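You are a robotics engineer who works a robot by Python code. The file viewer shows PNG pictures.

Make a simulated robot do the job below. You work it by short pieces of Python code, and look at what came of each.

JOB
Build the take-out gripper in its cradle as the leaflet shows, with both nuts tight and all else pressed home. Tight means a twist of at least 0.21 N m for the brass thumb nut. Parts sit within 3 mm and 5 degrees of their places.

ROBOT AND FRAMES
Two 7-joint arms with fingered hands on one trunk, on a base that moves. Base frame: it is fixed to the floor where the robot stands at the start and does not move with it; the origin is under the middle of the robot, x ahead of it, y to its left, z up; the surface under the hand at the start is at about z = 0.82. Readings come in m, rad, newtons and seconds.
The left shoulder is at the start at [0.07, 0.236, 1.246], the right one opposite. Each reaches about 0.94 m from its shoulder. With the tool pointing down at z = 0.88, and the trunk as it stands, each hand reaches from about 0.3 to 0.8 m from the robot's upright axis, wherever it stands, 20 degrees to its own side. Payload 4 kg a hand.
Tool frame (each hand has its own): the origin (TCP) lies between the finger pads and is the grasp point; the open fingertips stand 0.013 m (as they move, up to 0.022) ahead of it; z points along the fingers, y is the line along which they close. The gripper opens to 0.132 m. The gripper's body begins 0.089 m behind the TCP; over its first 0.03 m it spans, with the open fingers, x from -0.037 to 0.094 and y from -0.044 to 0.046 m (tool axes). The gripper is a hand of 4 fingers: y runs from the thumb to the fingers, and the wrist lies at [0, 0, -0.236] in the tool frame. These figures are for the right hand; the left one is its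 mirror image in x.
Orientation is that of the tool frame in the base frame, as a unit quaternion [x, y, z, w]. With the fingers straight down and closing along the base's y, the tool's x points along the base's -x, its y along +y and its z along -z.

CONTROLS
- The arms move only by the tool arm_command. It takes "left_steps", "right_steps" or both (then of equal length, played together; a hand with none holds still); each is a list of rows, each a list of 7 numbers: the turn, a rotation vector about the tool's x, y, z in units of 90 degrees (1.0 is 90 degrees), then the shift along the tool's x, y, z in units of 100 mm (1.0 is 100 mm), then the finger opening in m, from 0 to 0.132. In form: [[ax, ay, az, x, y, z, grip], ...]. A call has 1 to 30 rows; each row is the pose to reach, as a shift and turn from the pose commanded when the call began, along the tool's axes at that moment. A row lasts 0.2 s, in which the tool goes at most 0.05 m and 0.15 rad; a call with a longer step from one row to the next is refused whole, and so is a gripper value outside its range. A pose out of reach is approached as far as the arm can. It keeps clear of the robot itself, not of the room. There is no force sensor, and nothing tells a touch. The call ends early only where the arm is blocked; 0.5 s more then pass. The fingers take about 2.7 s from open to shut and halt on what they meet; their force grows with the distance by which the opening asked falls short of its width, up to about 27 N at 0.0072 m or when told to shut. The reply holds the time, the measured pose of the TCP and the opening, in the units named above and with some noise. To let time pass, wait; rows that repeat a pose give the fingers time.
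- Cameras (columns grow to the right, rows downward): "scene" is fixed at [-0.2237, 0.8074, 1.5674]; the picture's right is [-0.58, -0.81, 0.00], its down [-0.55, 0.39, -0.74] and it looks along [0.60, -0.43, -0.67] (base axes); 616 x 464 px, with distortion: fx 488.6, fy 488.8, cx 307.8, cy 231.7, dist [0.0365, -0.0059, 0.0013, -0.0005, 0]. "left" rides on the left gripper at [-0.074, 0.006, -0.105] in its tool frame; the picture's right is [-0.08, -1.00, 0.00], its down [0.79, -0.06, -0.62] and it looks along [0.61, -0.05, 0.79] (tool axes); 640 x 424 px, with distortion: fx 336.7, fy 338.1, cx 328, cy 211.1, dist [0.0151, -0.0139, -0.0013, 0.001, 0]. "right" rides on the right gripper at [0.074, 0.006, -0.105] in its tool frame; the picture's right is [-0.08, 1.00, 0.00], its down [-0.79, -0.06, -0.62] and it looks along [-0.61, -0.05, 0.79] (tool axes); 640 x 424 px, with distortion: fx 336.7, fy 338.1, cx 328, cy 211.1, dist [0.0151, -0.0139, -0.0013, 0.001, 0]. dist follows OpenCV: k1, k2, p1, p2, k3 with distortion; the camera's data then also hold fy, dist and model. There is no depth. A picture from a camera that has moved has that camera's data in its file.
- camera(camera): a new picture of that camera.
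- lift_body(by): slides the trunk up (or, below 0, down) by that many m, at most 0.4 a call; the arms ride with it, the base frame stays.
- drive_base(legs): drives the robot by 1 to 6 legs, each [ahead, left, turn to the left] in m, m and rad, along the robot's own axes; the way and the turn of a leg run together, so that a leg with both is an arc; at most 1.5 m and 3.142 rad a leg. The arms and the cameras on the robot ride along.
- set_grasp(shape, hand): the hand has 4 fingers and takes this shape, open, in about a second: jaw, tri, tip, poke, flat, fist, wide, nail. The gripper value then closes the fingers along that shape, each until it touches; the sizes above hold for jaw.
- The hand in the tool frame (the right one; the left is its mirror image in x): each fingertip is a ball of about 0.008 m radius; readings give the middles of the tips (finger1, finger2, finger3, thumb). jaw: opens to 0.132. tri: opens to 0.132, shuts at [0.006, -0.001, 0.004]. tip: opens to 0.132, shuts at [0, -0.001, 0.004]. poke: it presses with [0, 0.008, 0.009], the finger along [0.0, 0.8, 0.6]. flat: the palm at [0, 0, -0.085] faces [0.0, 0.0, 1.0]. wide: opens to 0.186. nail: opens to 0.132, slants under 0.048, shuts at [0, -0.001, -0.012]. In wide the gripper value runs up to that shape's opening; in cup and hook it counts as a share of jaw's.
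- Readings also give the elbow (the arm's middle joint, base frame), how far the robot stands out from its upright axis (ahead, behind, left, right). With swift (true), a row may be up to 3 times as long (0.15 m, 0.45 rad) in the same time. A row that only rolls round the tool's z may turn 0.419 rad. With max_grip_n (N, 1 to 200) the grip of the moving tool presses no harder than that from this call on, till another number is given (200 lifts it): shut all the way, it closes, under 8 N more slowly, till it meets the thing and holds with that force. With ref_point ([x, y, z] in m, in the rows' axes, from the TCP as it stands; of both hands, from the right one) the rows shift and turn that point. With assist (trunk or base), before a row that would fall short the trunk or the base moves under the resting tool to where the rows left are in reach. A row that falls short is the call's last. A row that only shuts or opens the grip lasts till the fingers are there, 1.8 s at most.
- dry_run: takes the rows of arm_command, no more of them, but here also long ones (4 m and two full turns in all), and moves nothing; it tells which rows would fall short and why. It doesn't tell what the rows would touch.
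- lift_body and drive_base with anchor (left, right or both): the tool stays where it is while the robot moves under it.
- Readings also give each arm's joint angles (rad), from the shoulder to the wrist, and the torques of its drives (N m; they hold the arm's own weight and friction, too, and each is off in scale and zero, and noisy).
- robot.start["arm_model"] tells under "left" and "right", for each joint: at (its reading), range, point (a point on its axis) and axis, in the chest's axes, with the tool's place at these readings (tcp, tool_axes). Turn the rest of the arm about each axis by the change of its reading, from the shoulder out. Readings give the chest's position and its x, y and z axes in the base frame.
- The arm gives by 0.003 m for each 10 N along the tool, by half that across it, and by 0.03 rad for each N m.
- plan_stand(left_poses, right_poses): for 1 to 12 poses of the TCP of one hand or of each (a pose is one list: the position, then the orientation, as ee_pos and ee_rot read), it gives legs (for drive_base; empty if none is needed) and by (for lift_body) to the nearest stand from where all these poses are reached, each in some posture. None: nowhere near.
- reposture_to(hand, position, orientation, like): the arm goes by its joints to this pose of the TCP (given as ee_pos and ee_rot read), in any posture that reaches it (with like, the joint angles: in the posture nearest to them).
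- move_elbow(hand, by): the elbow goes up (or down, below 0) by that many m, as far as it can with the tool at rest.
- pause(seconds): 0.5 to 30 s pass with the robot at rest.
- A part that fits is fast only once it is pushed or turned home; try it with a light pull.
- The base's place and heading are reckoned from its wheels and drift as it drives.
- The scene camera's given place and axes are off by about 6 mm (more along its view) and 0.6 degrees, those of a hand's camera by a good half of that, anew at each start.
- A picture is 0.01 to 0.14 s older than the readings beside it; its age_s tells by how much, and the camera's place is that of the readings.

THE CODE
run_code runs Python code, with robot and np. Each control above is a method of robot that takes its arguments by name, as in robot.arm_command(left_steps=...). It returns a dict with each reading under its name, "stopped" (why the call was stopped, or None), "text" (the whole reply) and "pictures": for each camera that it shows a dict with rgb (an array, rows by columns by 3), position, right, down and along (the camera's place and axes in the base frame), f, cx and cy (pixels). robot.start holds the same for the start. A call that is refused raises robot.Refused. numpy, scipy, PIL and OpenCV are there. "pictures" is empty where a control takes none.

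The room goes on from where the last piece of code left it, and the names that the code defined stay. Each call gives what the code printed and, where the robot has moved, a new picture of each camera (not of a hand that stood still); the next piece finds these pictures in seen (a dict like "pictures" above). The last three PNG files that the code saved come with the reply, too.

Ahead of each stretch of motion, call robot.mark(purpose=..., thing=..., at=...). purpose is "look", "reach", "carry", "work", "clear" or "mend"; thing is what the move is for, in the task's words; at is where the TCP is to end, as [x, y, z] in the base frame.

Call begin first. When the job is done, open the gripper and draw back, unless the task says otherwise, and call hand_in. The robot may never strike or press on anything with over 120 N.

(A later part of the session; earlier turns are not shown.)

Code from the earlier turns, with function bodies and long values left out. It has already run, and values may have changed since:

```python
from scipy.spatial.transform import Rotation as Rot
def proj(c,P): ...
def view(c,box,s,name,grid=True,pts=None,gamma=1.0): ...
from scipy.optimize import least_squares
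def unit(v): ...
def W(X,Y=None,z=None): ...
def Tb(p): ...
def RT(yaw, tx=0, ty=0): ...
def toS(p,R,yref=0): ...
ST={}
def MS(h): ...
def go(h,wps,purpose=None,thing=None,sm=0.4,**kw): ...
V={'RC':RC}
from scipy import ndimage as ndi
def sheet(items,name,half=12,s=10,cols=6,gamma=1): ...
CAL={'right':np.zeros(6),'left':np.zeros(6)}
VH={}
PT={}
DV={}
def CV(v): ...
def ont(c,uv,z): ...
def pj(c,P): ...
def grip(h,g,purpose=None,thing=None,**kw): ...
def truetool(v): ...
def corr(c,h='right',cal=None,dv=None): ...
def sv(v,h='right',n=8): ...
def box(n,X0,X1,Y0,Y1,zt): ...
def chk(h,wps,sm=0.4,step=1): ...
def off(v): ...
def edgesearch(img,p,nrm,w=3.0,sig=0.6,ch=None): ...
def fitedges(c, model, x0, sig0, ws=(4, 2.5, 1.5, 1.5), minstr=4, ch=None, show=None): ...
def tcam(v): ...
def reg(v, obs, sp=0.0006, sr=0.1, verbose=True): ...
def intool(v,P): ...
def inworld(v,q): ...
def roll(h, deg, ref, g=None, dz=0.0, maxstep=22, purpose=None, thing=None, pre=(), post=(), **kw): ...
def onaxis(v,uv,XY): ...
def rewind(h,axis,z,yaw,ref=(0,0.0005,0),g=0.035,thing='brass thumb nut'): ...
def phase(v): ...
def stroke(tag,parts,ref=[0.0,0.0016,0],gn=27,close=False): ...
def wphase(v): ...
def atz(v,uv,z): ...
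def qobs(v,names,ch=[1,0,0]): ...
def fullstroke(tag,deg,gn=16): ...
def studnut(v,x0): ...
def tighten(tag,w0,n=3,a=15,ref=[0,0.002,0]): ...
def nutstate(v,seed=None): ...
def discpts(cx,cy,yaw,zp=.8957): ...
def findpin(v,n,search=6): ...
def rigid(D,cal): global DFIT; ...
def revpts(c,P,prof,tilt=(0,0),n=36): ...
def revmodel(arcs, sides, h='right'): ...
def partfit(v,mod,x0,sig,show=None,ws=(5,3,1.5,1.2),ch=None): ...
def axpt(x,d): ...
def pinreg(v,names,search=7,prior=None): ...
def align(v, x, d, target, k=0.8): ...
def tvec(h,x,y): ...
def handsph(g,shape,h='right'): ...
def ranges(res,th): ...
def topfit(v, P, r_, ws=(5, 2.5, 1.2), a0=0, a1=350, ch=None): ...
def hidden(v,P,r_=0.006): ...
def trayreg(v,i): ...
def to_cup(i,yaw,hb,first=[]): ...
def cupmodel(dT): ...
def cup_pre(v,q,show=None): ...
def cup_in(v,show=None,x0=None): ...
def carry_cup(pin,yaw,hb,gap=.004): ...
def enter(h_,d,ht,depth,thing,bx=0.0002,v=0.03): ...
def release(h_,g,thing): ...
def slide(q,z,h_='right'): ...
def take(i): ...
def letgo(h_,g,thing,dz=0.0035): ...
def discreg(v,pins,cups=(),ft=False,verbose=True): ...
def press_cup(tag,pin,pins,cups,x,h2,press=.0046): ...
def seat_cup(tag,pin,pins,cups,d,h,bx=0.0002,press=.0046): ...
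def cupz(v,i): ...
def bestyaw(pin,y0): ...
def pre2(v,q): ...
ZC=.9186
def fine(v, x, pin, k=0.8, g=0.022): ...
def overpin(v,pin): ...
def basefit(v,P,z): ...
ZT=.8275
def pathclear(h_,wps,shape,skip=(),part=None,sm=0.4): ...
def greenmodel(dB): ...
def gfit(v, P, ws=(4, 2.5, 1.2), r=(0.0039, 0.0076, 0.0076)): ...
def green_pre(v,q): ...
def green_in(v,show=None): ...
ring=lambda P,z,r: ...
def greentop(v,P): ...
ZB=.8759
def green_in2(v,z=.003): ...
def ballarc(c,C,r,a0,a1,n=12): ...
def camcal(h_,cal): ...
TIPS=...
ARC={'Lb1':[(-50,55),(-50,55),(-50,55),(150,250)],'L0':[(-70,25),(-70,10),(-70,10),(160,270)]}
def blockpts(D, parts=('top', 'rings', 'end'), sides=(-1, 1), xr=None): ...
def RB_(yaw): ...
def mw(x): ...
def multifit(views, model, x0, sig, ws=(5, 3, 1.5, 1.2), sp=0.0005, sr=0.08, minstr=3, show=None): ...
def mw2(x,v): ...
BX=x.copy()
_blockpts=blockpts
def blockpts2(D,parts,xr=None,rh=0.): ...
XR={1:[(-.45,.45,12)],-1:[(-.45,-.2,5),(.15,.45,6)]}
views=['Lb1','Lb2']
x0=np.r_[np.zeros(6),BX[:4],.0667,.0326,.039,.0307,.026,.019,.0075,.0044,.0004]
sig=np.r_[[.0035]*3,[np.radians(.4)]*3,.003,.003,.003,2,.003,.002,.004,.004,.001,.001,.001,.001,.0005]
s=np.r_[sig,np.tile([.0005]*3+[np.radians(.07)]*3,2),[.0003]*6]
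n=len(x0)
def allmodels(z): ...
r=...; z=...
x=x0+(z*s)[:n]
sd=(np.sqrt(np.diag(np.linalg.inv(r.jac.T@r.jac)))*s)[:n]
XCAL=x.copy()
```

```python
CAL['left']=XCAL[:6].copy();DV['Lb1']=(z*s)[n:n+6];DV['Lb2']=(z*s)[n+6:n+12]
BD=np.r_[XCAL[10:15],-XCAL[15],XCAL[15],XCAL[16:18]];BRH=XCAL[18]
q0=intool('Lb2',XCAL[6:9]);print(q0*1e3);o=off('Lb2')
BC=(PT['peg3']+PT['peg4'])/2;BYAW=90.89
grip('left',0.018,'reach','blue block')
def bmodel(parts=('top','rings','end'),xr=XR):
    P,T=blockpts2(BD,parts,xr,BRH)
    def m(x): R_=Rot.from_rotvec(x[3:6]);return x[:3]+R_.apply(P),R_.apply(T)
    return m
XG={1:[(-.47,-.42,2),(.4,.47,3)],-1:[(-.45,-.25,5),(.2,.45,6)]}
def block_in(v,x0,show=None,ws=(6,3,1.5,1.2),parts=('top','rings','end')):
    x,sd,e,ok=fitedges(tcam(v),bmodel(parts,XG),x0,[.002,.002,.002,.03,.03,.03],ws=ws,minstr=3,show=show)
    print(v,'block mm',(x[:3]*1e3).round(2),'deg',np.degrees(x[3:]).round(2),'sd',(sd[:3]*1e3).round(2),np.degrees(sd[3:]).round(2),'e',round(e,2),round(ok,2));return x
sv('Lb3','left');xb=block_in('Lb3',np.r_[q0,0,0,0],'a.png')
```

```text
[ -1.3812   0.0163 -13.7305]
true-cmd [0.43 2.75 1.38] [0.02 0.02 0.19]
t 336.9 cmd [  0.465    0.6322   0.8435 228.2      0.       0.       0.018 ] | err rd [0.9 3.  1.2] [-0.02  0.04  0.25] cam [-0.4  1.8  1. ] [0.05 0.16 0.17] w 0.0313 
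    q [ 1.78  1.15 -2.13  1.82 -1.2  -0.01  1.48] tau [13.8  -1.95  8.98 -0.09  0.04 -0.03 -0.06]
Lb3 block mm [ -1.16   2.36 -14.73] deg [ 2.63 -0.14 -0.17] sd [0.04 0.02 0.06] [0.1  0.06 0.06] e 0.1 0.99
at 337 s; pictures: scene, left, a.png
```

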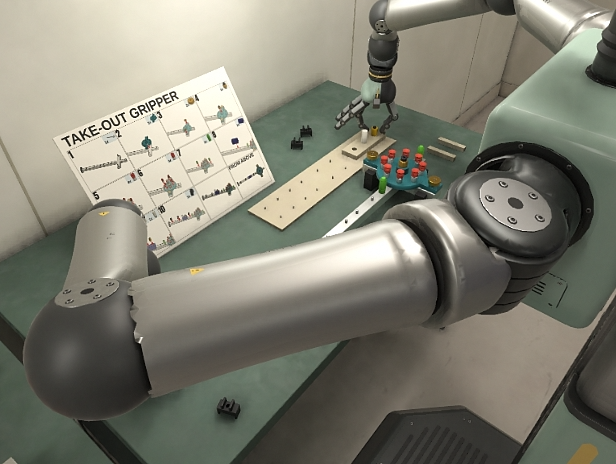

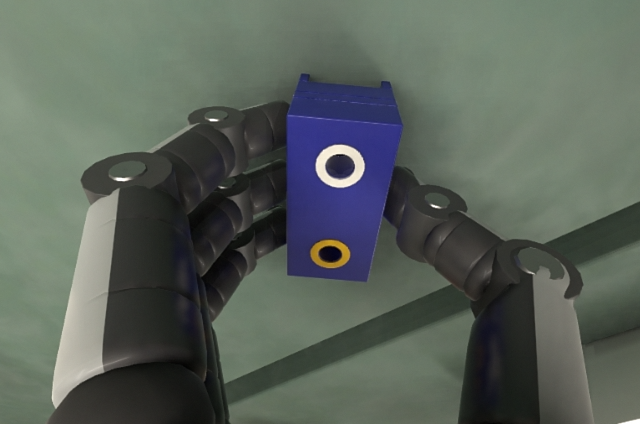

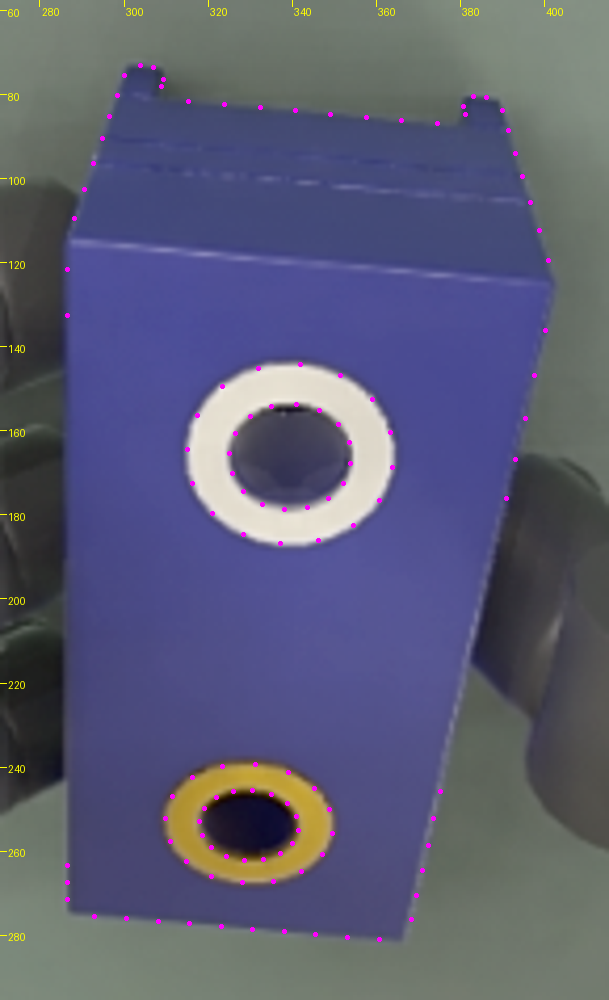

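```python
def pose_for(x,top,yaw):
    R_=RT(yaw,0,0)*Rot.from_rotvec(x[3:6]).inv();return toS(W(top)-R_.apply(x[:3]),R_,yaw)
OL=np.array([.0004,.0022,.0012])
sF=pose_for(xb,np.r_[BC[:2],.886+.005+BD[3]],BYAW);print(sF);sF[:3]-=OL
box('flange',.395,.47,.375,.405,.90)
w=[dict(dz=.012,v=.06),dict(z=.90,Y=.615,yaw=222,v=.2),dict(X=.455,Y=.50,z=.958,yaw=180),dict(X=.44,Y=.26,z=.96,yaw=112,tx=sF[4],ty=sF[5]),dict(X=sF[0],Y=sF[1]+.006,z=.94,yaw=sF[3]),dict(Y=sF[1],z=.925,v=.1),dict(z=sF[2],v=.06)]
pathclear('left',w,'jaw',part=(.037,.025));chk('left',w)
go('left',w,'carry','blue block')
sv('Lb4','left');xb=block_in('Lb4',xb);view(V['Lb4'],[0,0,640,424],2,'a.png',gamma=.8)
print(MS('right')-ST['right'][:6])
```

```text
[ 0.4385  0.149   0.9063 90.7153 -2.6304 -0.1721]
23 . . . . . . . . . . . . . . . . . . . . 14part-beam 5part-beam 2part-beam
23 rows: every row is in reach
t 342.6 cmd [ 0.4381  0.1468  0.9051 90.7153 -2.6304 -0.1721  0.018 ] | err rd [ 1.1  3.5 -0.8] [-0.03  0.32 -0.03] cam [ 1.4  3.  -1.6] [-0.02  0.14  0.09] w 0.031 
    q [ 1.85 -0.04 -1.98  1.69 -1.11  0.27  0.16] tau [17.1   2.95  8.37 -2.5   0.    0.11 -0.08]
Lb4 block mm [ -1.06   1.67 -14.76] deg [ 2.16 -0.21 -0.38] sd [0.04 0.02 0.06] [0.1  0.07 0.06] e 0.11 1.0
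[ 0.001  -0.001   0.0008 -0.2403  0.2534 -0.0381]
at 343 s; pictures: scene, left, a.png
```

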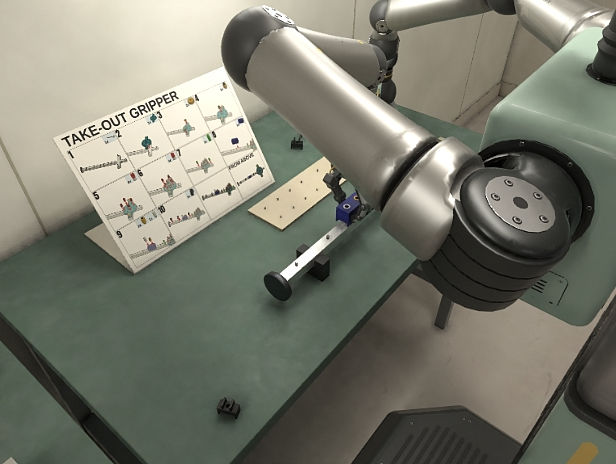

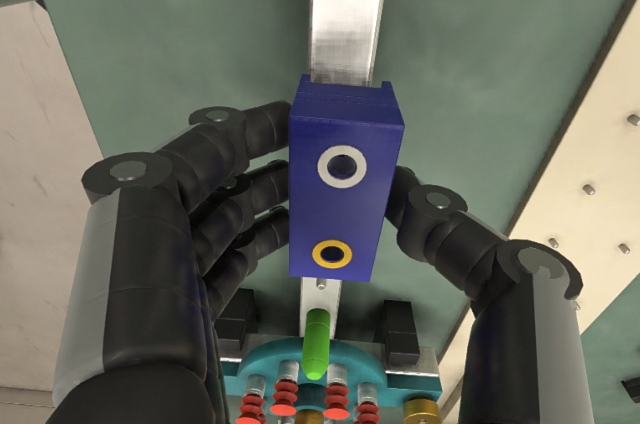

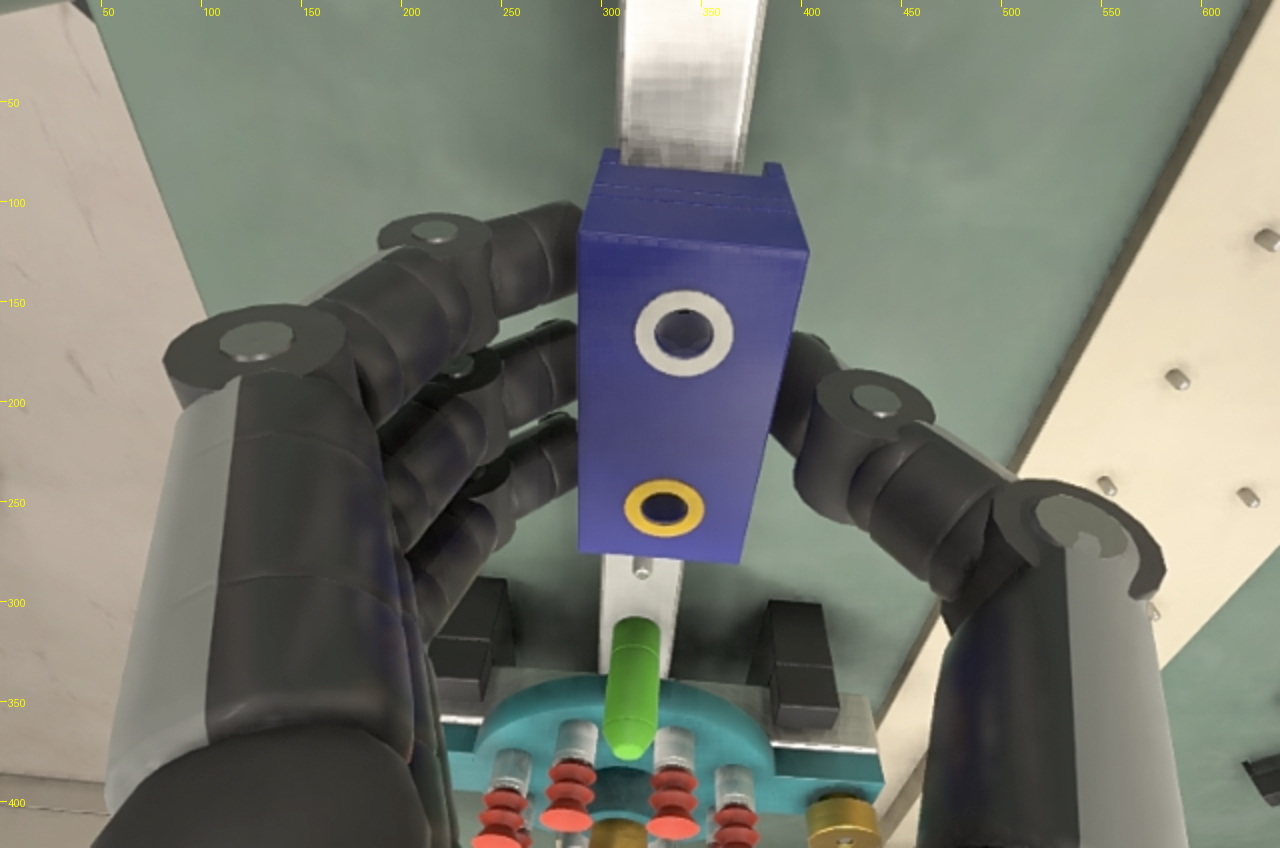

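```python
# tray pegs: triangulate from right views
def pegtop(v,P,r_=.002,H=.006,ws=(5,3,1.5,1.2),dz=0,sigp=.002,show=None,ch=None):
    # silhouette fit of an upright peg with top point P; returns image of the top point
    c=dict(CV(v));c['rgb']=V[v]['rgb'];d=Tb(c['position'])-P;a0=np.arctan2(d[1],d[0])
    def arc(aa): a=np.radians(aa)+a0;return np.c_[np.cos(a),np.sin(a),0*a],np.c_[-np.sin(a),np.cos(a),0*a]
    U2,T2=arc(np.linspace(-70,70,9));U3,_=arc(np.array([-89.,89.]))
    def m(x):
        A=[U2*x[2]+[x[0],x[1],P[2]-H]]+[np.array([s*x[2]+[x[0],x[1],P[2]-zz] for zz in np.linspace(.3*H,.9*H,5)]) for s in U3]
        return W(np.vstack(A)),W(np.vstack([T2,np.tile([0,0,1],(10,1))]))
    x,sd,e,ok=fitedges(c,m,[P[0],P[1],r_],[sigp,sigp,.0002],ws=ws,minstr=3,show=show,ch=ch)
    return x,e,ok,pj(c,[x[0],x[1],P[2]-H])
c=CV('Lb4');items=[]
TP={i:np.r_[PT['cup%d'%i][:2],ZT+.007] for i in range(8)}
for v in ('Lb4','c1a','c0a','c1e'):
    for i in (1,2,3,6,7,5):
        uv=pj(CV(v),TP[i]);ub=pj(CV(v),TP[i]-[0,0,.007])
        if 10<uv[0]<635 and 10<uv[1]<414: items.append(('%s %d'%(v,i),V[v],[uv,ub]))
sheet(items,'a.png',half=14,s=9,cols=7)
pts=[pj(c,P) for P in (PT['peg5'],np.r_[PT['peg6'][:2],.9159],np.r_[PT['peg6'][:2],ZB],*[np.r_[PT['Q%d'%i][:2],ZC] for i in (0,1,7)],PT['studF'])]
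view(V['Lb4'],[220,260,460,424],6,'b.png',pts=pts)
```

```text
at 343 s; pictures: a.png, b.png
```

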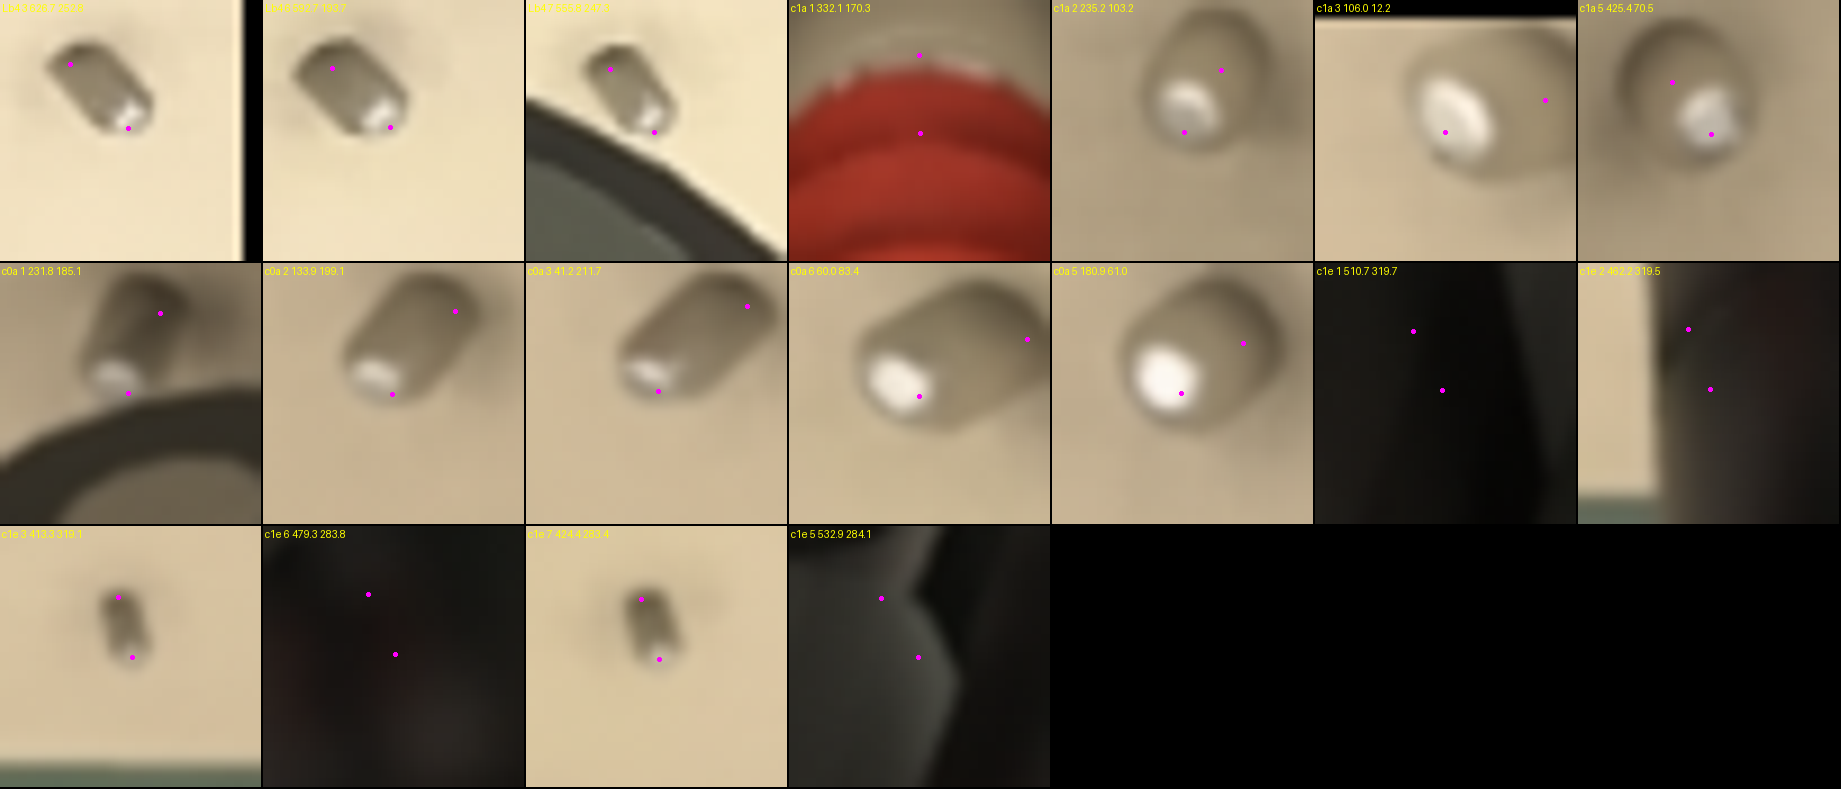

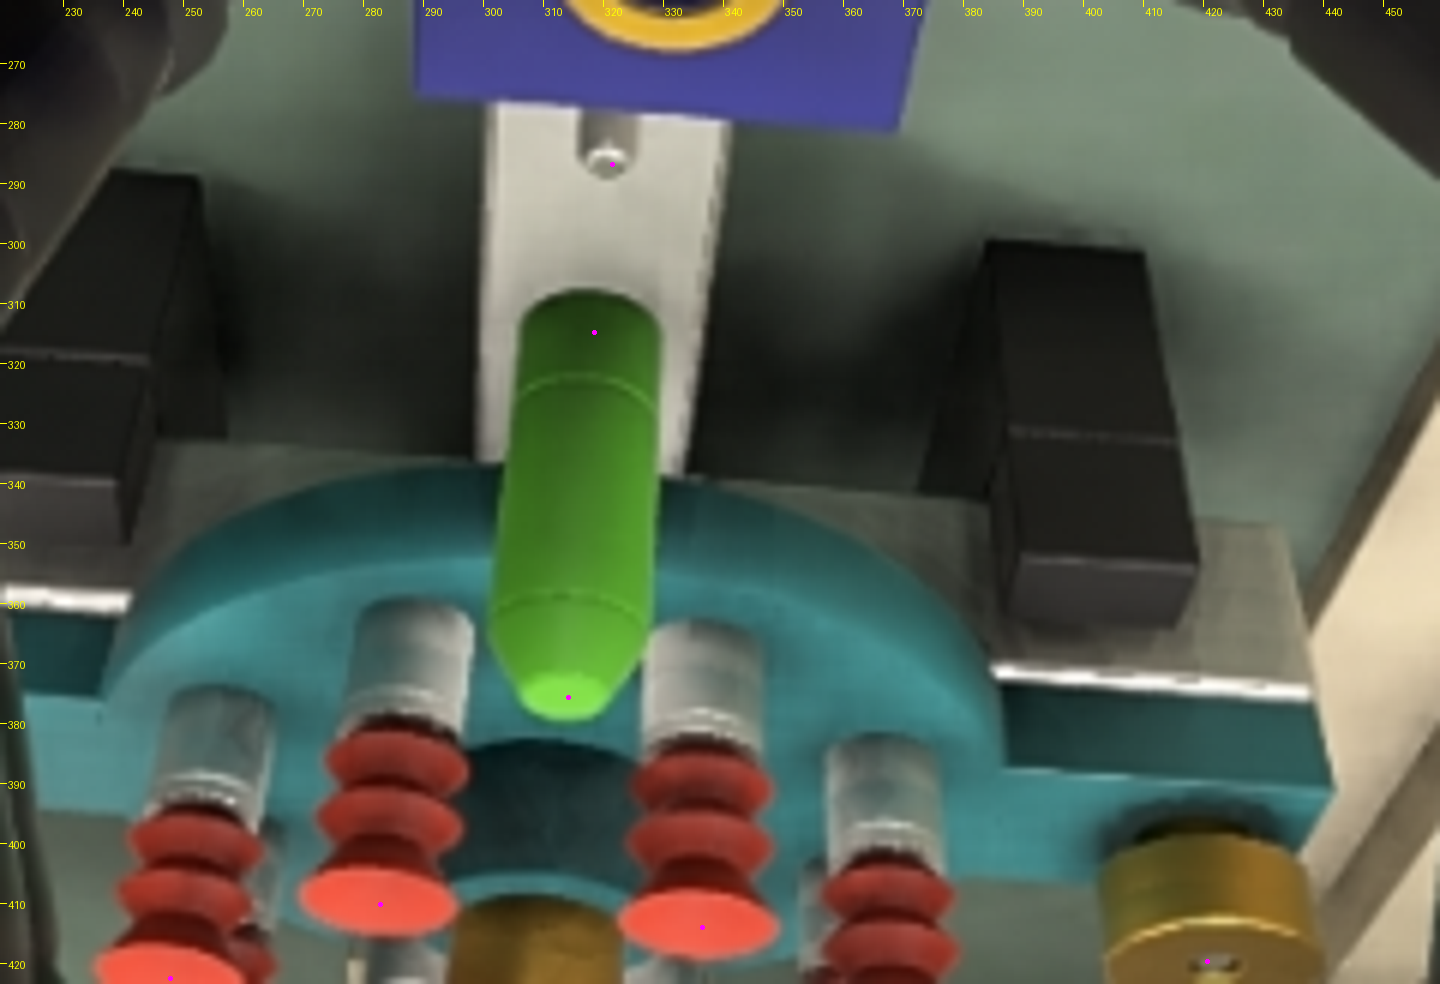

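```python
BA0=np.array([.4413,-.1392]);BDIR=unit(np.r_[PT['peg2'][:2]-BA0]);BN=np.array([BDIR[1],-BDIR[0]])
def onbeam(Y,off_=0,z=None):
    t=(Y-BA0[1])/BDIR[1];return np.r_[BA0+BDIR*t+BN*off_,ZB if z is None else z]
def beamedges(v,Ys,hw=.0125,z=None,w_=4):
    c=CV(v);out=[]
    for Y in Ys:
        o_=[]
        for s_ in(-1,1):
            P=onbeam(Y,s_*hw,ZB-.001);p=pj(c,P);t=pj(c,onbeam(Y+.001,s_*hw,ZB-.001))-p;t/=np.linalg.norm(t);n_=np.array([t[1],-t[0]])
            ps=p+t*np.linspace(-3,3,5)[:,None];e_,st=edgesearch(V[v]['rgb'],ps,np.tile(n_,(5,1)),w_);q=p+n_*np.median(e_);Q=ont(c,q,ZB-.001);o_.append(((Q[:2]-BA0)@BN,q))
        out.append((Y,o_))
    print(v,[(Y,round((a[0][0]+a[1][0])/2*1e3,2),round((a[1][0]-a[0][0])*1e3,2)) for Y,a in out]);return out
for n_ in ('peg6','peg5','peg4','peg3','peg2'): print(n_,round((PT[n_][:2]-BA0)@BN*1e3,2),end=' ')
print()
beamedges('g1c',[.085,.075,.06,.045]);beamedges('g1e',[.085,.075,.06,.045]);beamedges('g2c',[-.12,-.13]);
def leftreg(v,Ys=(.20,.19),peg5=True,beam=True):
    DV[v]=np.zeros(6);G6=np.r_[.4386,.0306,.9159]
    for k in range(2):
        obs=gfit(v,G6,r=(.004,.0079))
        if peg5:
            uv=pj(CV(v),PT['peg5']);x_,e,ok,_=pegtop(v,PT['peg5'],.003,.003);obs.append((PT['peg5'],pj(CV(v),[x_[0],PT['peg5'][1],PT['peg5'][2]]),.7)) if False else None
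        for i in (0,1):
            P=np.r_[PT['Q%d'%i][:2],ZC];uv,e,ok,xx=topfit(v,P,.0085)
            if e<.4 and ok>.7 and uv[1]<420: obs.append((P,uv,.5))
        for i in (3,6,7):
            P=TP[i];uv=pj(CV(v),P)
            if not(8<uv[0]<636): continue
            x_,e,ok,uv=pegtop(v,P,.0024,.007)
            if e<.4 and ok>.7: obs.append((P-[0,0,.007],uv,1.2))
        if beam:
            for Y,a in beamedges(v,Ys):
                m_=(a[0][0]+a[1][0])/2;obs.append((onbeam(Y,0,ZB-.001),pj(CV(v),onbeam(Y,m_,ZB-.001)),(.5)))
        reg(v,obs,sp=.0015,sr=.15,verbose=k==1)
    return off(v)
leftreg('Lb4')
def bmiss(v,x):
    p,R_=truetool(v);Rb=R_*Rot.from_rotvec(x[3:]);roof=Tb(p+R_.apply(x[:3])+Rb.apply([0,0,BD[3]]));s_=toS(p,Rb,BYAW)
    print('roof',roof.round(4),'miss mm',((np.r_[BC[:2],ZB]-roof)*1e3).round(2),'yaw,tx,ty',(s_[3:]-[BYAW,0,0]).round(2))
    dd=pose_for(x,np.r_[BC[:2],roof[2]+BD[3]],BYAW)-toS(p,R_,BYAW);print('delta',(dd[:3]*1e3).round(2),dd[3:].round(2));return dd,roof
dd,roof=bmiss('Lb4',xb)
```

```text
peg6 -0.03 peg5 -0.07 peg4 -0.03 peg3 0.09 peg2 0.0 
g1c [(0.085, np.float64(0.03), np.float64(22.38)), (0.075, np.float64(0.05), np.float64(22.28)), (0.06, np.float64(0.16), np.float64(22.46)), (0.045, np.float64(0.76), np.float64(23.83))]
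g1e [(0.085, np.float64(0.04), np.float64(22.45)), (0.075, np.float64(0.07), np.float64(22.38)), (0.06, np.float64(0.76), np.float64(23.55)), (0.045, np.float64(0.76), np.float64(23.65))]
g2c [(-0.12, np.float64(0.94), np.float64(23.55)), (-0.13, np.float64(0.93), np.float64(23.58))]
Lb4 [0.4383 0.0305 0.9161 0.004  0.0079] [0.0001 0.0007 0.0004 0.0002 0.0001] 0.1 1.0
Lb4 [(0.2, np.float64(-0.6), np.float64(23.52)), (0.19, np.float64(-0.52), np.float64(23.45))]
Lb4 [0.4386 0.0304 0.916  0.004  0.0079] [0.0001 0.0007 0.0004 0.0002 0.0001] 0.1 1.0
Lb4 [(0.2, np.float64(-0.04), np.float64(23.46)), (0.19, np.float64(0.02), np.float64(23.41))]
Lb4 dv [ 0.51  0.12 -0.23] [-0.09  0.02 -0.07] res [[-0.0, -0.4], [-0.0, -0.3], [-0.2, 0.3], [0.3, 0.3], [-0.8, 0.3], [0.2, 0.2], [-0.3, 0.0], [0.1, 0.0], [-0.1, -0.0]]
true-cmd [ 1.79  3.22 -1.41] [-0.1   0.19 -0.04]
roof [0.4387 0.1512 0.8884] miss mm [ -1.89  -0.96 -12.49] yaw,tx,ty [ 0.1  -0.28  0.03]
delta [-1.96 -0.96  0.01] [-0.1   0.28 -0.02]
at 343 s; pictures: none, as the robot has not moved
```

```python
c=CV('Lb4');pts=[pj(c,onbeam(Y,s_*.0125,ZB-.0015)) for Y in np.arange(.17,.215,.004) for s_ in(-1,1)]
view(V['Lb4'],[290,0,410,100],12,'a.png',pts=pts,gamma=.8)
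c=CV('g1c');pts=[pj(c,onbeam(Y,s_*.0125,ZB-.0015)) for Y in np.arange(.045,.095,.004) for s_ in(-1,1)]
view(V['g1c'],[270,0,380,110],11,'b.png',pts=pts,gamma=.8)
```

```text
at 343 s; pictures: a.png, b.png
```

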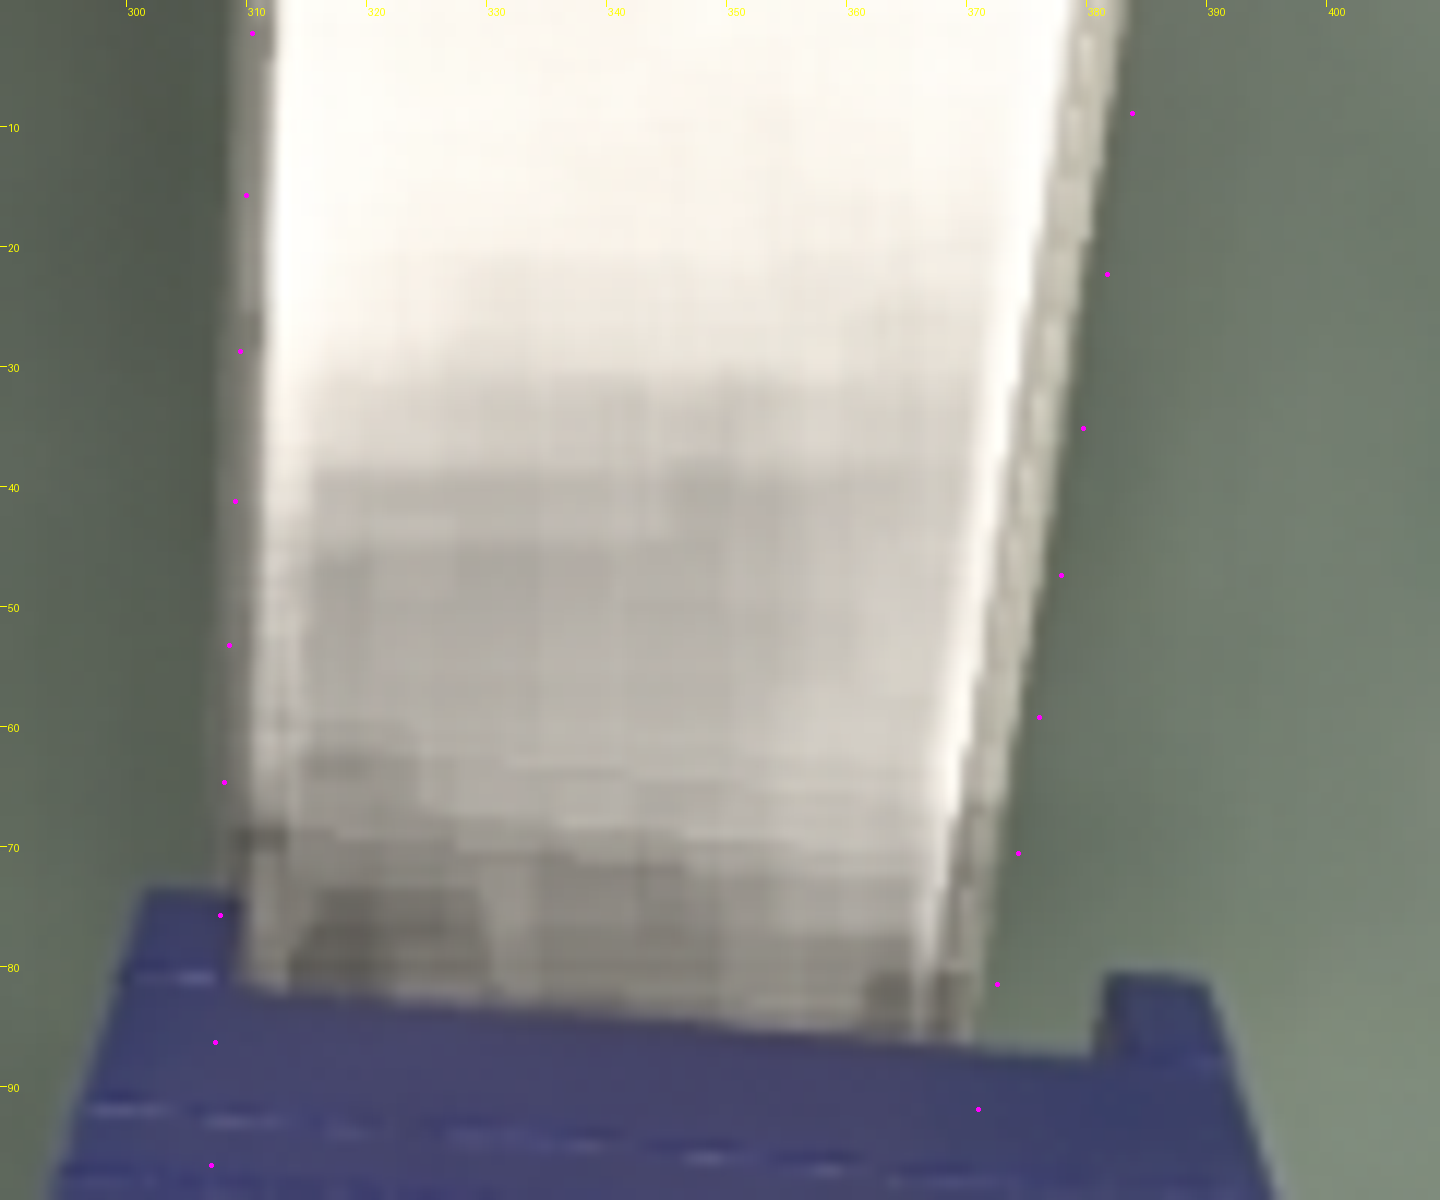

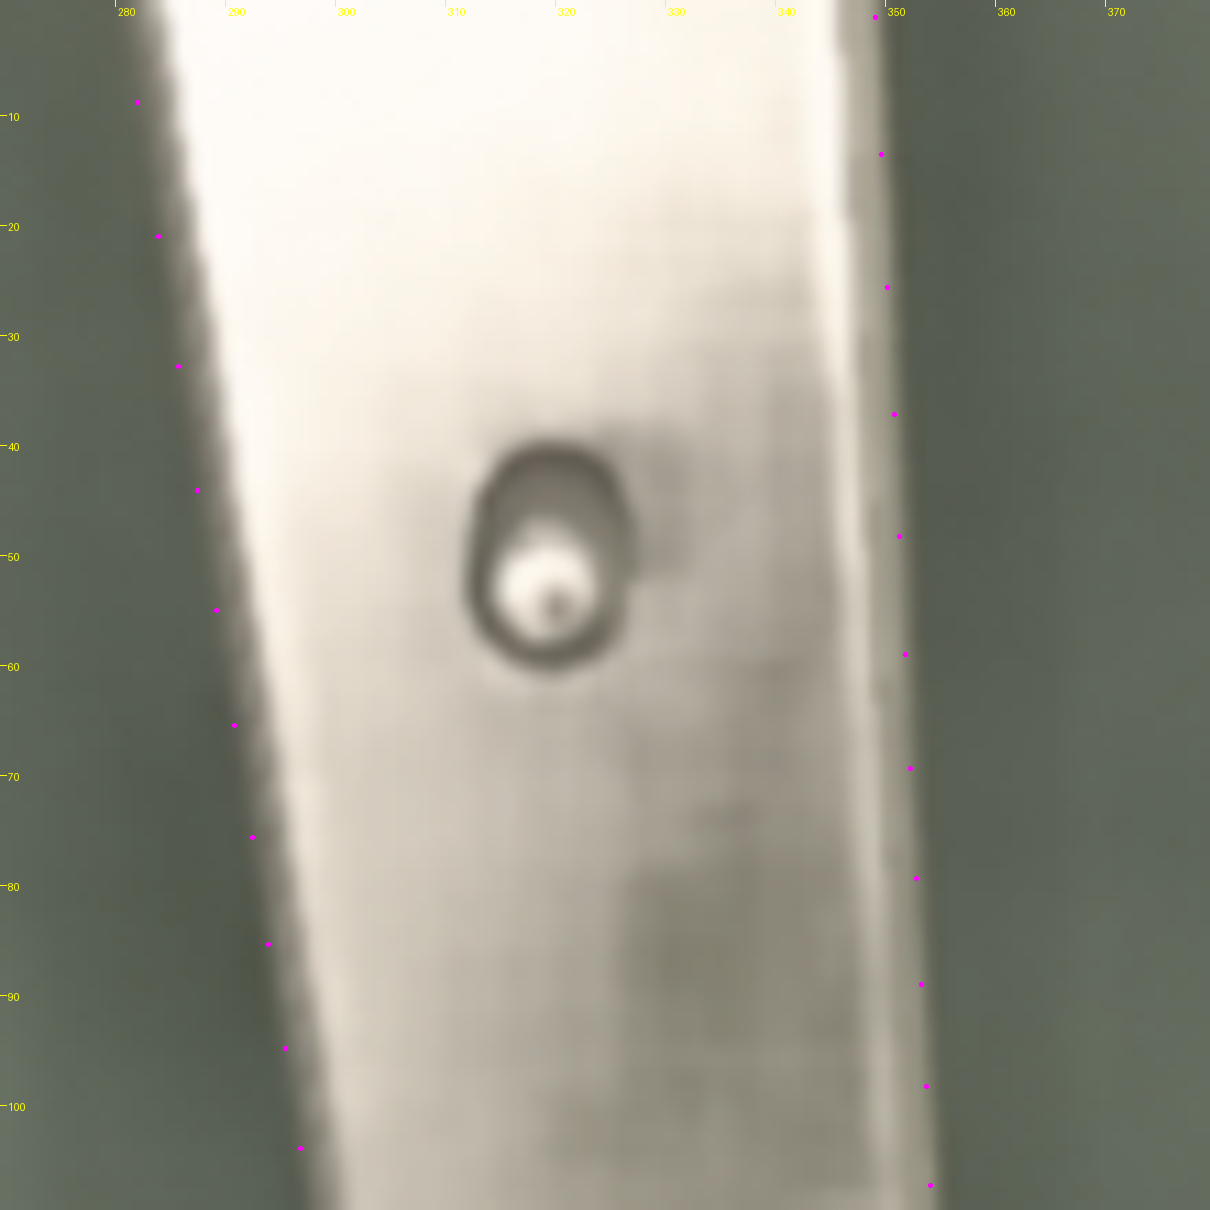

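```python
def beamedges(v,Ys,hw=.0125,z=None,w_=5):
    # outer edges: half-way rise above the table's shade, searched from outside
    c=CV(v);out=[];g=V[v]['rgb'].astype(float)@np.array([1,-.5,.5])
    for Y in Ys:
        o_=[]
        for s_ in(-1,1):
            offs=s_*np.linspace(hw+.003,hw-.0015,46);prof=np.mean([[ndi.map_coordinates(g,pj(c,onbeam(Y+dy,o,ZB-.0015))[::-1,None],order=1)[0] for o in offs] for dy in(-.002,-.001,0,.001,.002)],0)
            bg=prof[:8].mean();k=np.argmax(np.abs(prof-bg)>9);k2=min(k+8,45);half=bg+.5*(prof[k2]-bg)
            j=np.argmax((prof-half)*np.sign(prof[k2]-bg)>0);o_.append((offs[j]-s_*(-.00005),None))
        out.append((Y,o_))
    print(v,[(Y,round(float(a[0][0]+a[1][0])/2*1e3,2),round(float(a[1][0]-a[0][0])*1e3,2)) for Y,a in out]);return out
beamedges('g1c',[.085,.075,.06]);beamedges('g1e',[.085,.075,.06]);
leftreg('Lb4',Ys=(.205,.198));dd,roof=bmiss('Lb4',xb)
go('left',[dict(dX=dd[0],dY=dd[1],dz=-.0008,dyaw=dd[3],dtx=dd[4],dty=dd[5],T=.2)],'carry','blue block',sm=.2)
sv('Lb5','left');xb=block_in('Lb5',xb);leftreg('Lb5',Ys=(.205,.198));dd,roof=bmiss('Lb5',xb)
```

```text
g1c [(0.085, 0.2, 24.9), (0.075, 0.25, 24.8), (0.06, 0.1, 24.9)]
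g1e [(0.085, 0.25, 24.8), (0.075, 0.25, 24.8), (0.06, 0.15, 25.0)]
Lb4 [0.4383 0.0305 0.9161 0.004  0.0079] [0.0001 0.0007 0.0004 0.0002 0.0001] 0.1 1.0
Lb4 [(0.205, -1.15, 24.8), (0.198, 0.1, 27.1)]
Lb4 [0.4386 0.0304 0.916  0.004  0.0079] [0.0001 0.0007 0.0004 0.0002 0.0001] 0.1 1.0
Lb4 [(0.205, -0.6, 24.7), (0.198, -0.5, 24.9)]
Lb4 dv [ 0.88  0.24 -0.22] [-0.08  0.04 -0.21] res [[-0.2, -0.4], [-0.2, -0.3], [-0.2, 0.3], [0.2, 0.3], [-0.6, -0.1], [0.1, -0.3], [-0.2, -0.3], [0.3, 0.1], [0.0, 0.0]]
true-cmd [ 2.17  3.24 -1.4 ] [-0.23  0.17 -0.03]
roof [0.4391 0.1512 0.8884] miss mm [ -2.27  -0.98 -12.5 ] yaw,tx,ty [-0.03 -0.3   0.04]
delta [-2.35 -0.97  0.01] [ 0.03  0.3  -0.04]
t 343.3 cmd [ 0.4358  0.1459  0.9043 90.7428 -2.3279 -0.2086  0.018 ] | err rd [ 0.5  3.3 -1. ] [-0.06  0.02  0.01] cam [ 1.6  3.8 -1. ] [ 0.03 -0.17  0.12] w 0.0298 
    q [ 1.85 -0.05 -1.98  1.7  -1.11  0.26  0.17] tau [16.89  1.91  8.74 -1.86 -0.03 -0.04  0.01]
Lb5 block mm [ -1.03   0.61 -14.39] deg [ 0.83 -0.25 -0.34] sd [0.04 0.02 0.06] [0.12 0.07 0.06] e 0.1 1.0
Lb5 [0.438  0.0302 0.9158 0.004  0.0079] [0.0001 0.0007 0.0004 0.0002 0.0001] 0.1 1.0
Lb5 [(0.205, -1.3, 24.9), (0.198, -1.25, 25.0)]
Lb5 [0.4387 0.0301 0.9158 0.004  0.0079] [0.0001 0.0007 0.0004 0.0002 0.0001] 0.1 1.0
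Lb5 [(0.205, -0.15, 24.6), (0.198, -0.1, 24.7)]
Lb5 dv [ 1.1   0.33 -0.12] [-0.08  0.03 -0.22] res [[-0.2, -0.3], [-0.1, -0.4], [-0.2, 0.4], [0.2, 0.3], [-0.6, -0.1], [0.1, -0.3], [-0.3, 0.1], [0.2, 0.0], [0.1, 0.0]]
true-cmd [ 2.2   3.59 -1.08] [-0.24 -0.13  0.  ]
roof [0.4371 0.1506 0.8875] miss mm [ -0.29  -0.35 -11.61] yaw,tx,ty [-0.05 -1.63  0.05]
delta [-0.73 -0.34  0.02] [ 0.05  1.63 -0.06]
at 343 s; pictures: scene
```

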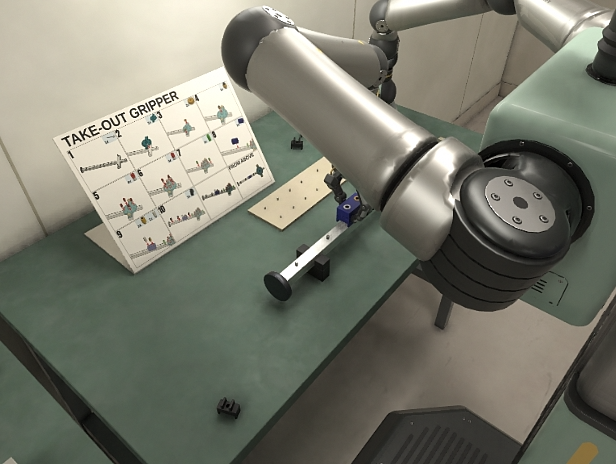

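```python
go('left',[dict(dX=dd[0],dY=dd[1],dz=-.0005,dyaw=dd[3],dtx=dd[4],dty=dd[5],T=.25),dict(dz=-.004,v=.015)],'carry','blue block',sm=.2)
sv('Lb6','left');xb=block_in('Lb6',xb);leftreg('Lb6',Ys=(.205,.198));dd,roof=bmiss('Lb6',xb)
view(V['Lb6'],[270,40,430,300],4,'a.png',gamma=.7)
```

```text
t 344.4 cmd [ 0.4351  0.1455  0.8998 90.7929 -0.697  -0.2637  0.018 ] | err rd [ 2.1  4.7 -0.5] [-0.11 -0.04  0.27] cam [1.7 3.6 0.9] [-0.03 -0.16  0.18] w 0.0295 
    q [ 1.85 -0.05 -1.98  1.72 -1.11  0.22  0.19] tau [16.68  1.93  8.41 -2.66  0.35 -0.12 -0.09]
Lb6 block mm [ -1.07   0.59 -14.38] deg [ 0.85 -0.37 -0.36] sd [0.04 0.02 0.06] [0.11 0.07 0.06] e 0.1 0.99
Lb6 [0.4389 0.0305 0.9163 0.004  0.0079] [0.0001 0.0007 0.0004 0.0002 0.0001] 0.1 1.0
Lb6 [(0.205, -0.5, 24.7), (0.198, -0.45, 24.8)]
Lb6 [0.4386 0.0304 0.916  0.004  0.0079] [0.0001 0.0007 0.0004 0.0002 0.0001] 0.1 1.0
Lb6 [(0.205, -0.05, 24.6), (0.198, -0.05, 24.6)]
Lb6 dv [ 0.31  0.03 -0.46] [-0.1   0.06 -0.24] res [[-0.1, -0.3], [-0.0, -0.3], [-0.1, 0.8], [-0.6, 0.1], [-0.2, -0.2], [-0.4, 0.3], [0.1, 0.0], [0.1, 0.0]]
true-cmd [ 2.19  4.07 -0.22] [-0.31 -0.18  0.15]
roof [0.4369 0.1508 0.8838] miss mm [-0.01 -0.61 -7.95] yaw,tx,ty [-0.04 -0.03  0.26]
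delta [-0.02 -0.54  0.01] [ 0.04  0.03 -0.26]
at 344 s; pictures: scene, left, a.png
```

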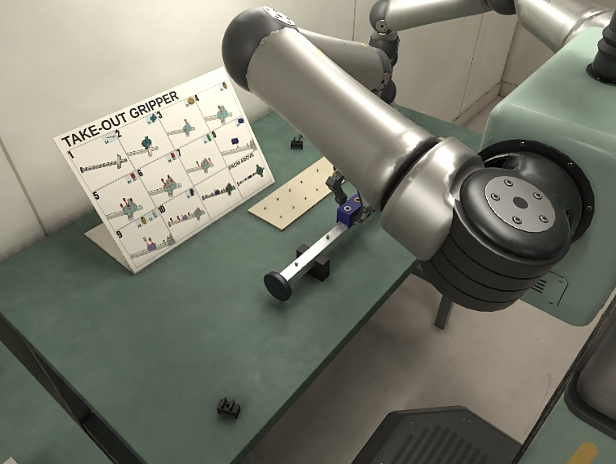

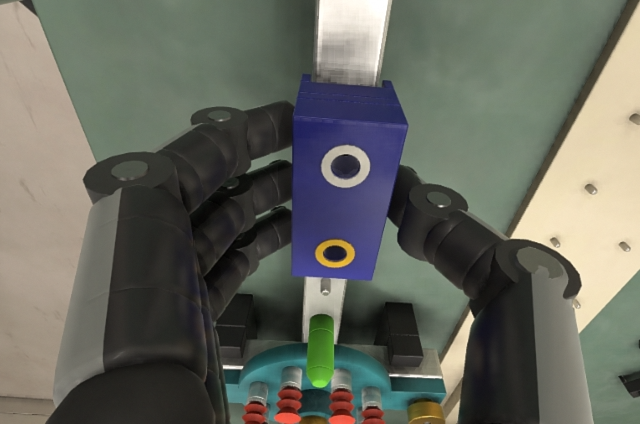

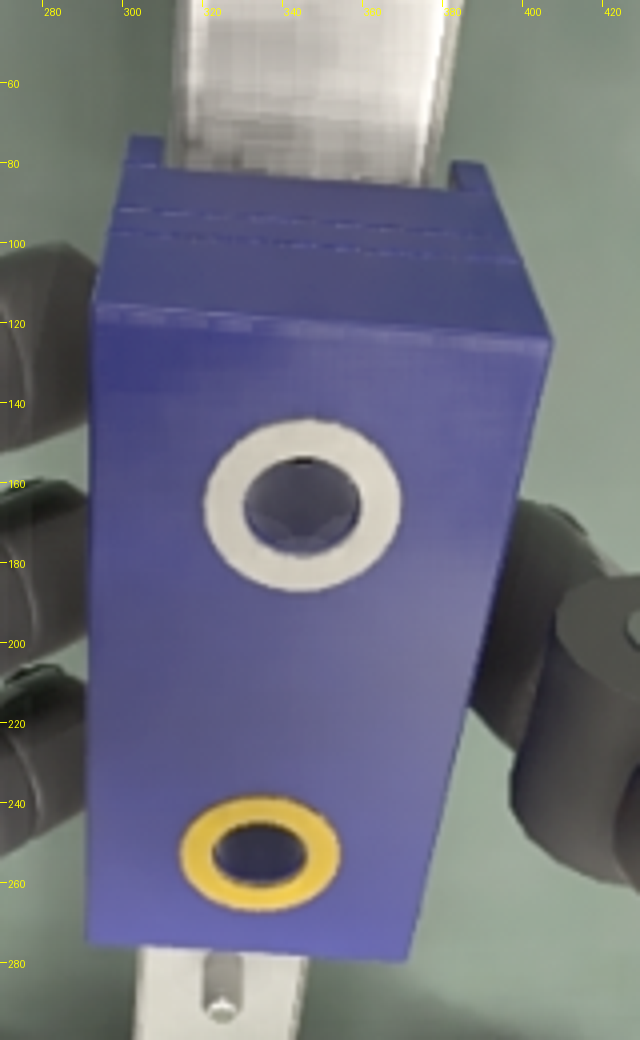

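```python
go('left',[dict(dz=-.0035,v=.015)],'work','blue block',sm=.2)
sv('Lb7','left');xb=block_in('Lb7',xb);leftreg('Lb7',Ys=(.205,.198));dd,roof=bmiss('Lb7',xb)
```

```text
t 345.2 cmd [ 0.4351  0.1455  0.8963 90.7929 -0.697  -0.2637  0.018 ] | err rd [1.5 3.8 1.2] [-0.11 -0.04  0.27] cam [0.5 3.3 0.5] [-0.16 -0.17  0.21] w 0.0295 
    q [ 1.84 -0.05 -1.98  1.71 -1.11  0.22  0.19] tau [16.4   2.63  8.37 -2.95  0.51 -0.18 -0.08]
Lb7 block mm [ -1.05   0.54 -14.42] deg [ 0.76 -0.68 -0.38] sd [0.04 0.02 0.06] [0.11 0.07 0.06] e 0.11 1.0
Lb7 [0.4384 0.0305 0.9169 0.004  0.008 ] [0.0001 0.0007 0.0004 0.0002 0.0001] 0.17 1.0
Lb7 [(0.205, -0.8, 24.7), (0.198, -0.8, 24.7)]
Lb7 [0.4387 0.0305 0.9159 0.0039 0.008 ] [0.0001 0.0007 0.0004 0.0002 0.0001] 0.17 1.0
Lb7 [(0.205, -0.05, 24.6), (0.198, -0.05, 24.6)]
Lb7 dv [ 0.71  0.03 -1.07] [ 0.04  0.01 -0.17] res [[-0.2, -0.0], [-0.2, -0.1], [-0.2, -0.1], [0.3, -0.5], [-0.1, 0.1], [0.1, 0.0], [0.1, 0.0]]
true-cmd [ 1.7   3.37 -0.2 ] [-0.3  -0.1   0.29]
roof [0.4364 0.1503 0.8804] miss mm [ 0.46 -0.1  -4.52] yaw,tx,ty [-0.02 -0.05  0.71]
delta [0.44 0.09 0.02] [ 0.02  0.05 -0.71]
at 345 s; pictures: scene, left
```

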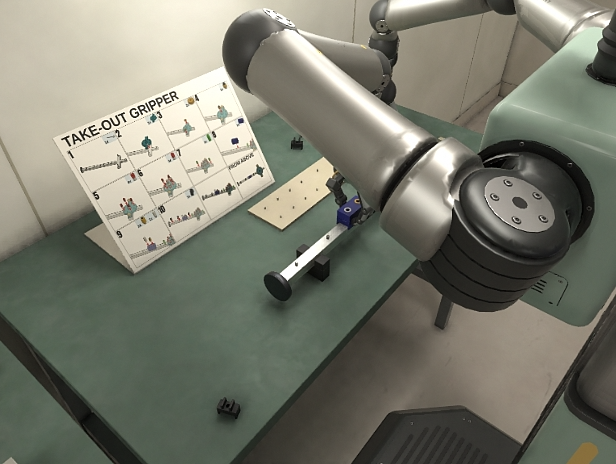

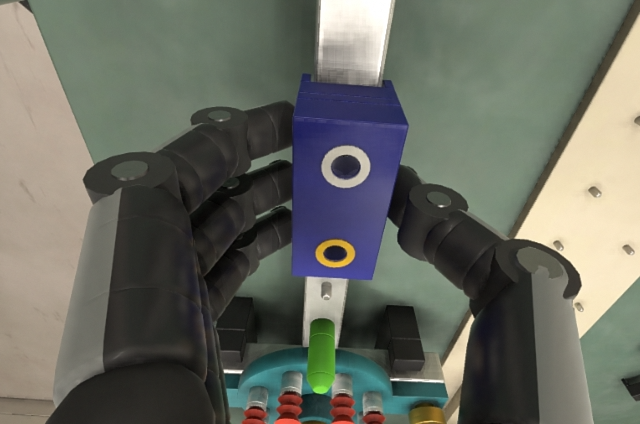

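```python
go('left',[dict(dz=-.0045,dty=-.4,v=.02),dict(dz=-.0062,v=.02)],'work','blue block',sm=.2)
sv('Lb8','left');xb=block_in('Lb8',xb);leftreg('Lb8',Ys=(.205,.198));dd,roof=bmiss('Lb8',xb)
view(V['Lb8'],[270,40,430,340],4,'a.png',gamma=.7)
```

```text
t 346.2 cmd [ 0.4351  0.1455  0.8856 90.7929 -0.697  -0.6637  0.018 ] | err rd [2.  3.8 5.6] [-0.01  0.15  0.24] cam [-0.3  4.6  5.7] [-0.08  0.13  0.17] w 0.0294 
    q [ 1.83 -0.05 -1.99  1.71 -1.1   0.2   0.19] tau [12.05  1.29  5.05 -1.81  0.86 -0.59 -0.11]
Lb8 block mm [ -1.25   0.38 -15.55] deg [ 0.64 -0.29 -0.46] sd [0.04 0.02 0.06] [0.11 0.07 0.06] e 0.11 0.99
Lb8 [0.4383 0.0301 0.916  0.004  0.008 ] [0.0001 0.0007 0.0004 0.0002 0.0001] 0.1 1.0
Lb8 [(0.205, -1.2, 24.7), (0.198, -1.2, 24.7)]
Lb8 [0.4387 0.0301 0.9157 0.004  0.008 ] [0.0001 0.0007 0.0004 0.0002 0.0001] 0.1 1.0
Lb8 [(0.205, -0.05, 24.6), (0.198, -0.05, 24.6)]
Lb8 dv [ 0.93  0.21 -0.31] [ 0.03 -0.02 -0.26] res [[-0.2, 0.0], [-0.2, -0.1], [-0.3, 0.1], [0.2, -0.1], [0.0, 0.1], [0.1, 0.0], [0.1, 0.0]]
true-cmd [1.8  4.14 5.36] [-0.31  0.16  0.23]
roof [0.4367 0.1509 0.8764] miss mm [ 0.18 -0.75 -0.48] yaw,tx,ty [ 0.06  0.1  -0.14]
delta [ 0.21 -0.78 -0.  ] [-0.06 -0.1   0.14]
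at 346 s; pictures: scene, left, a.png
```

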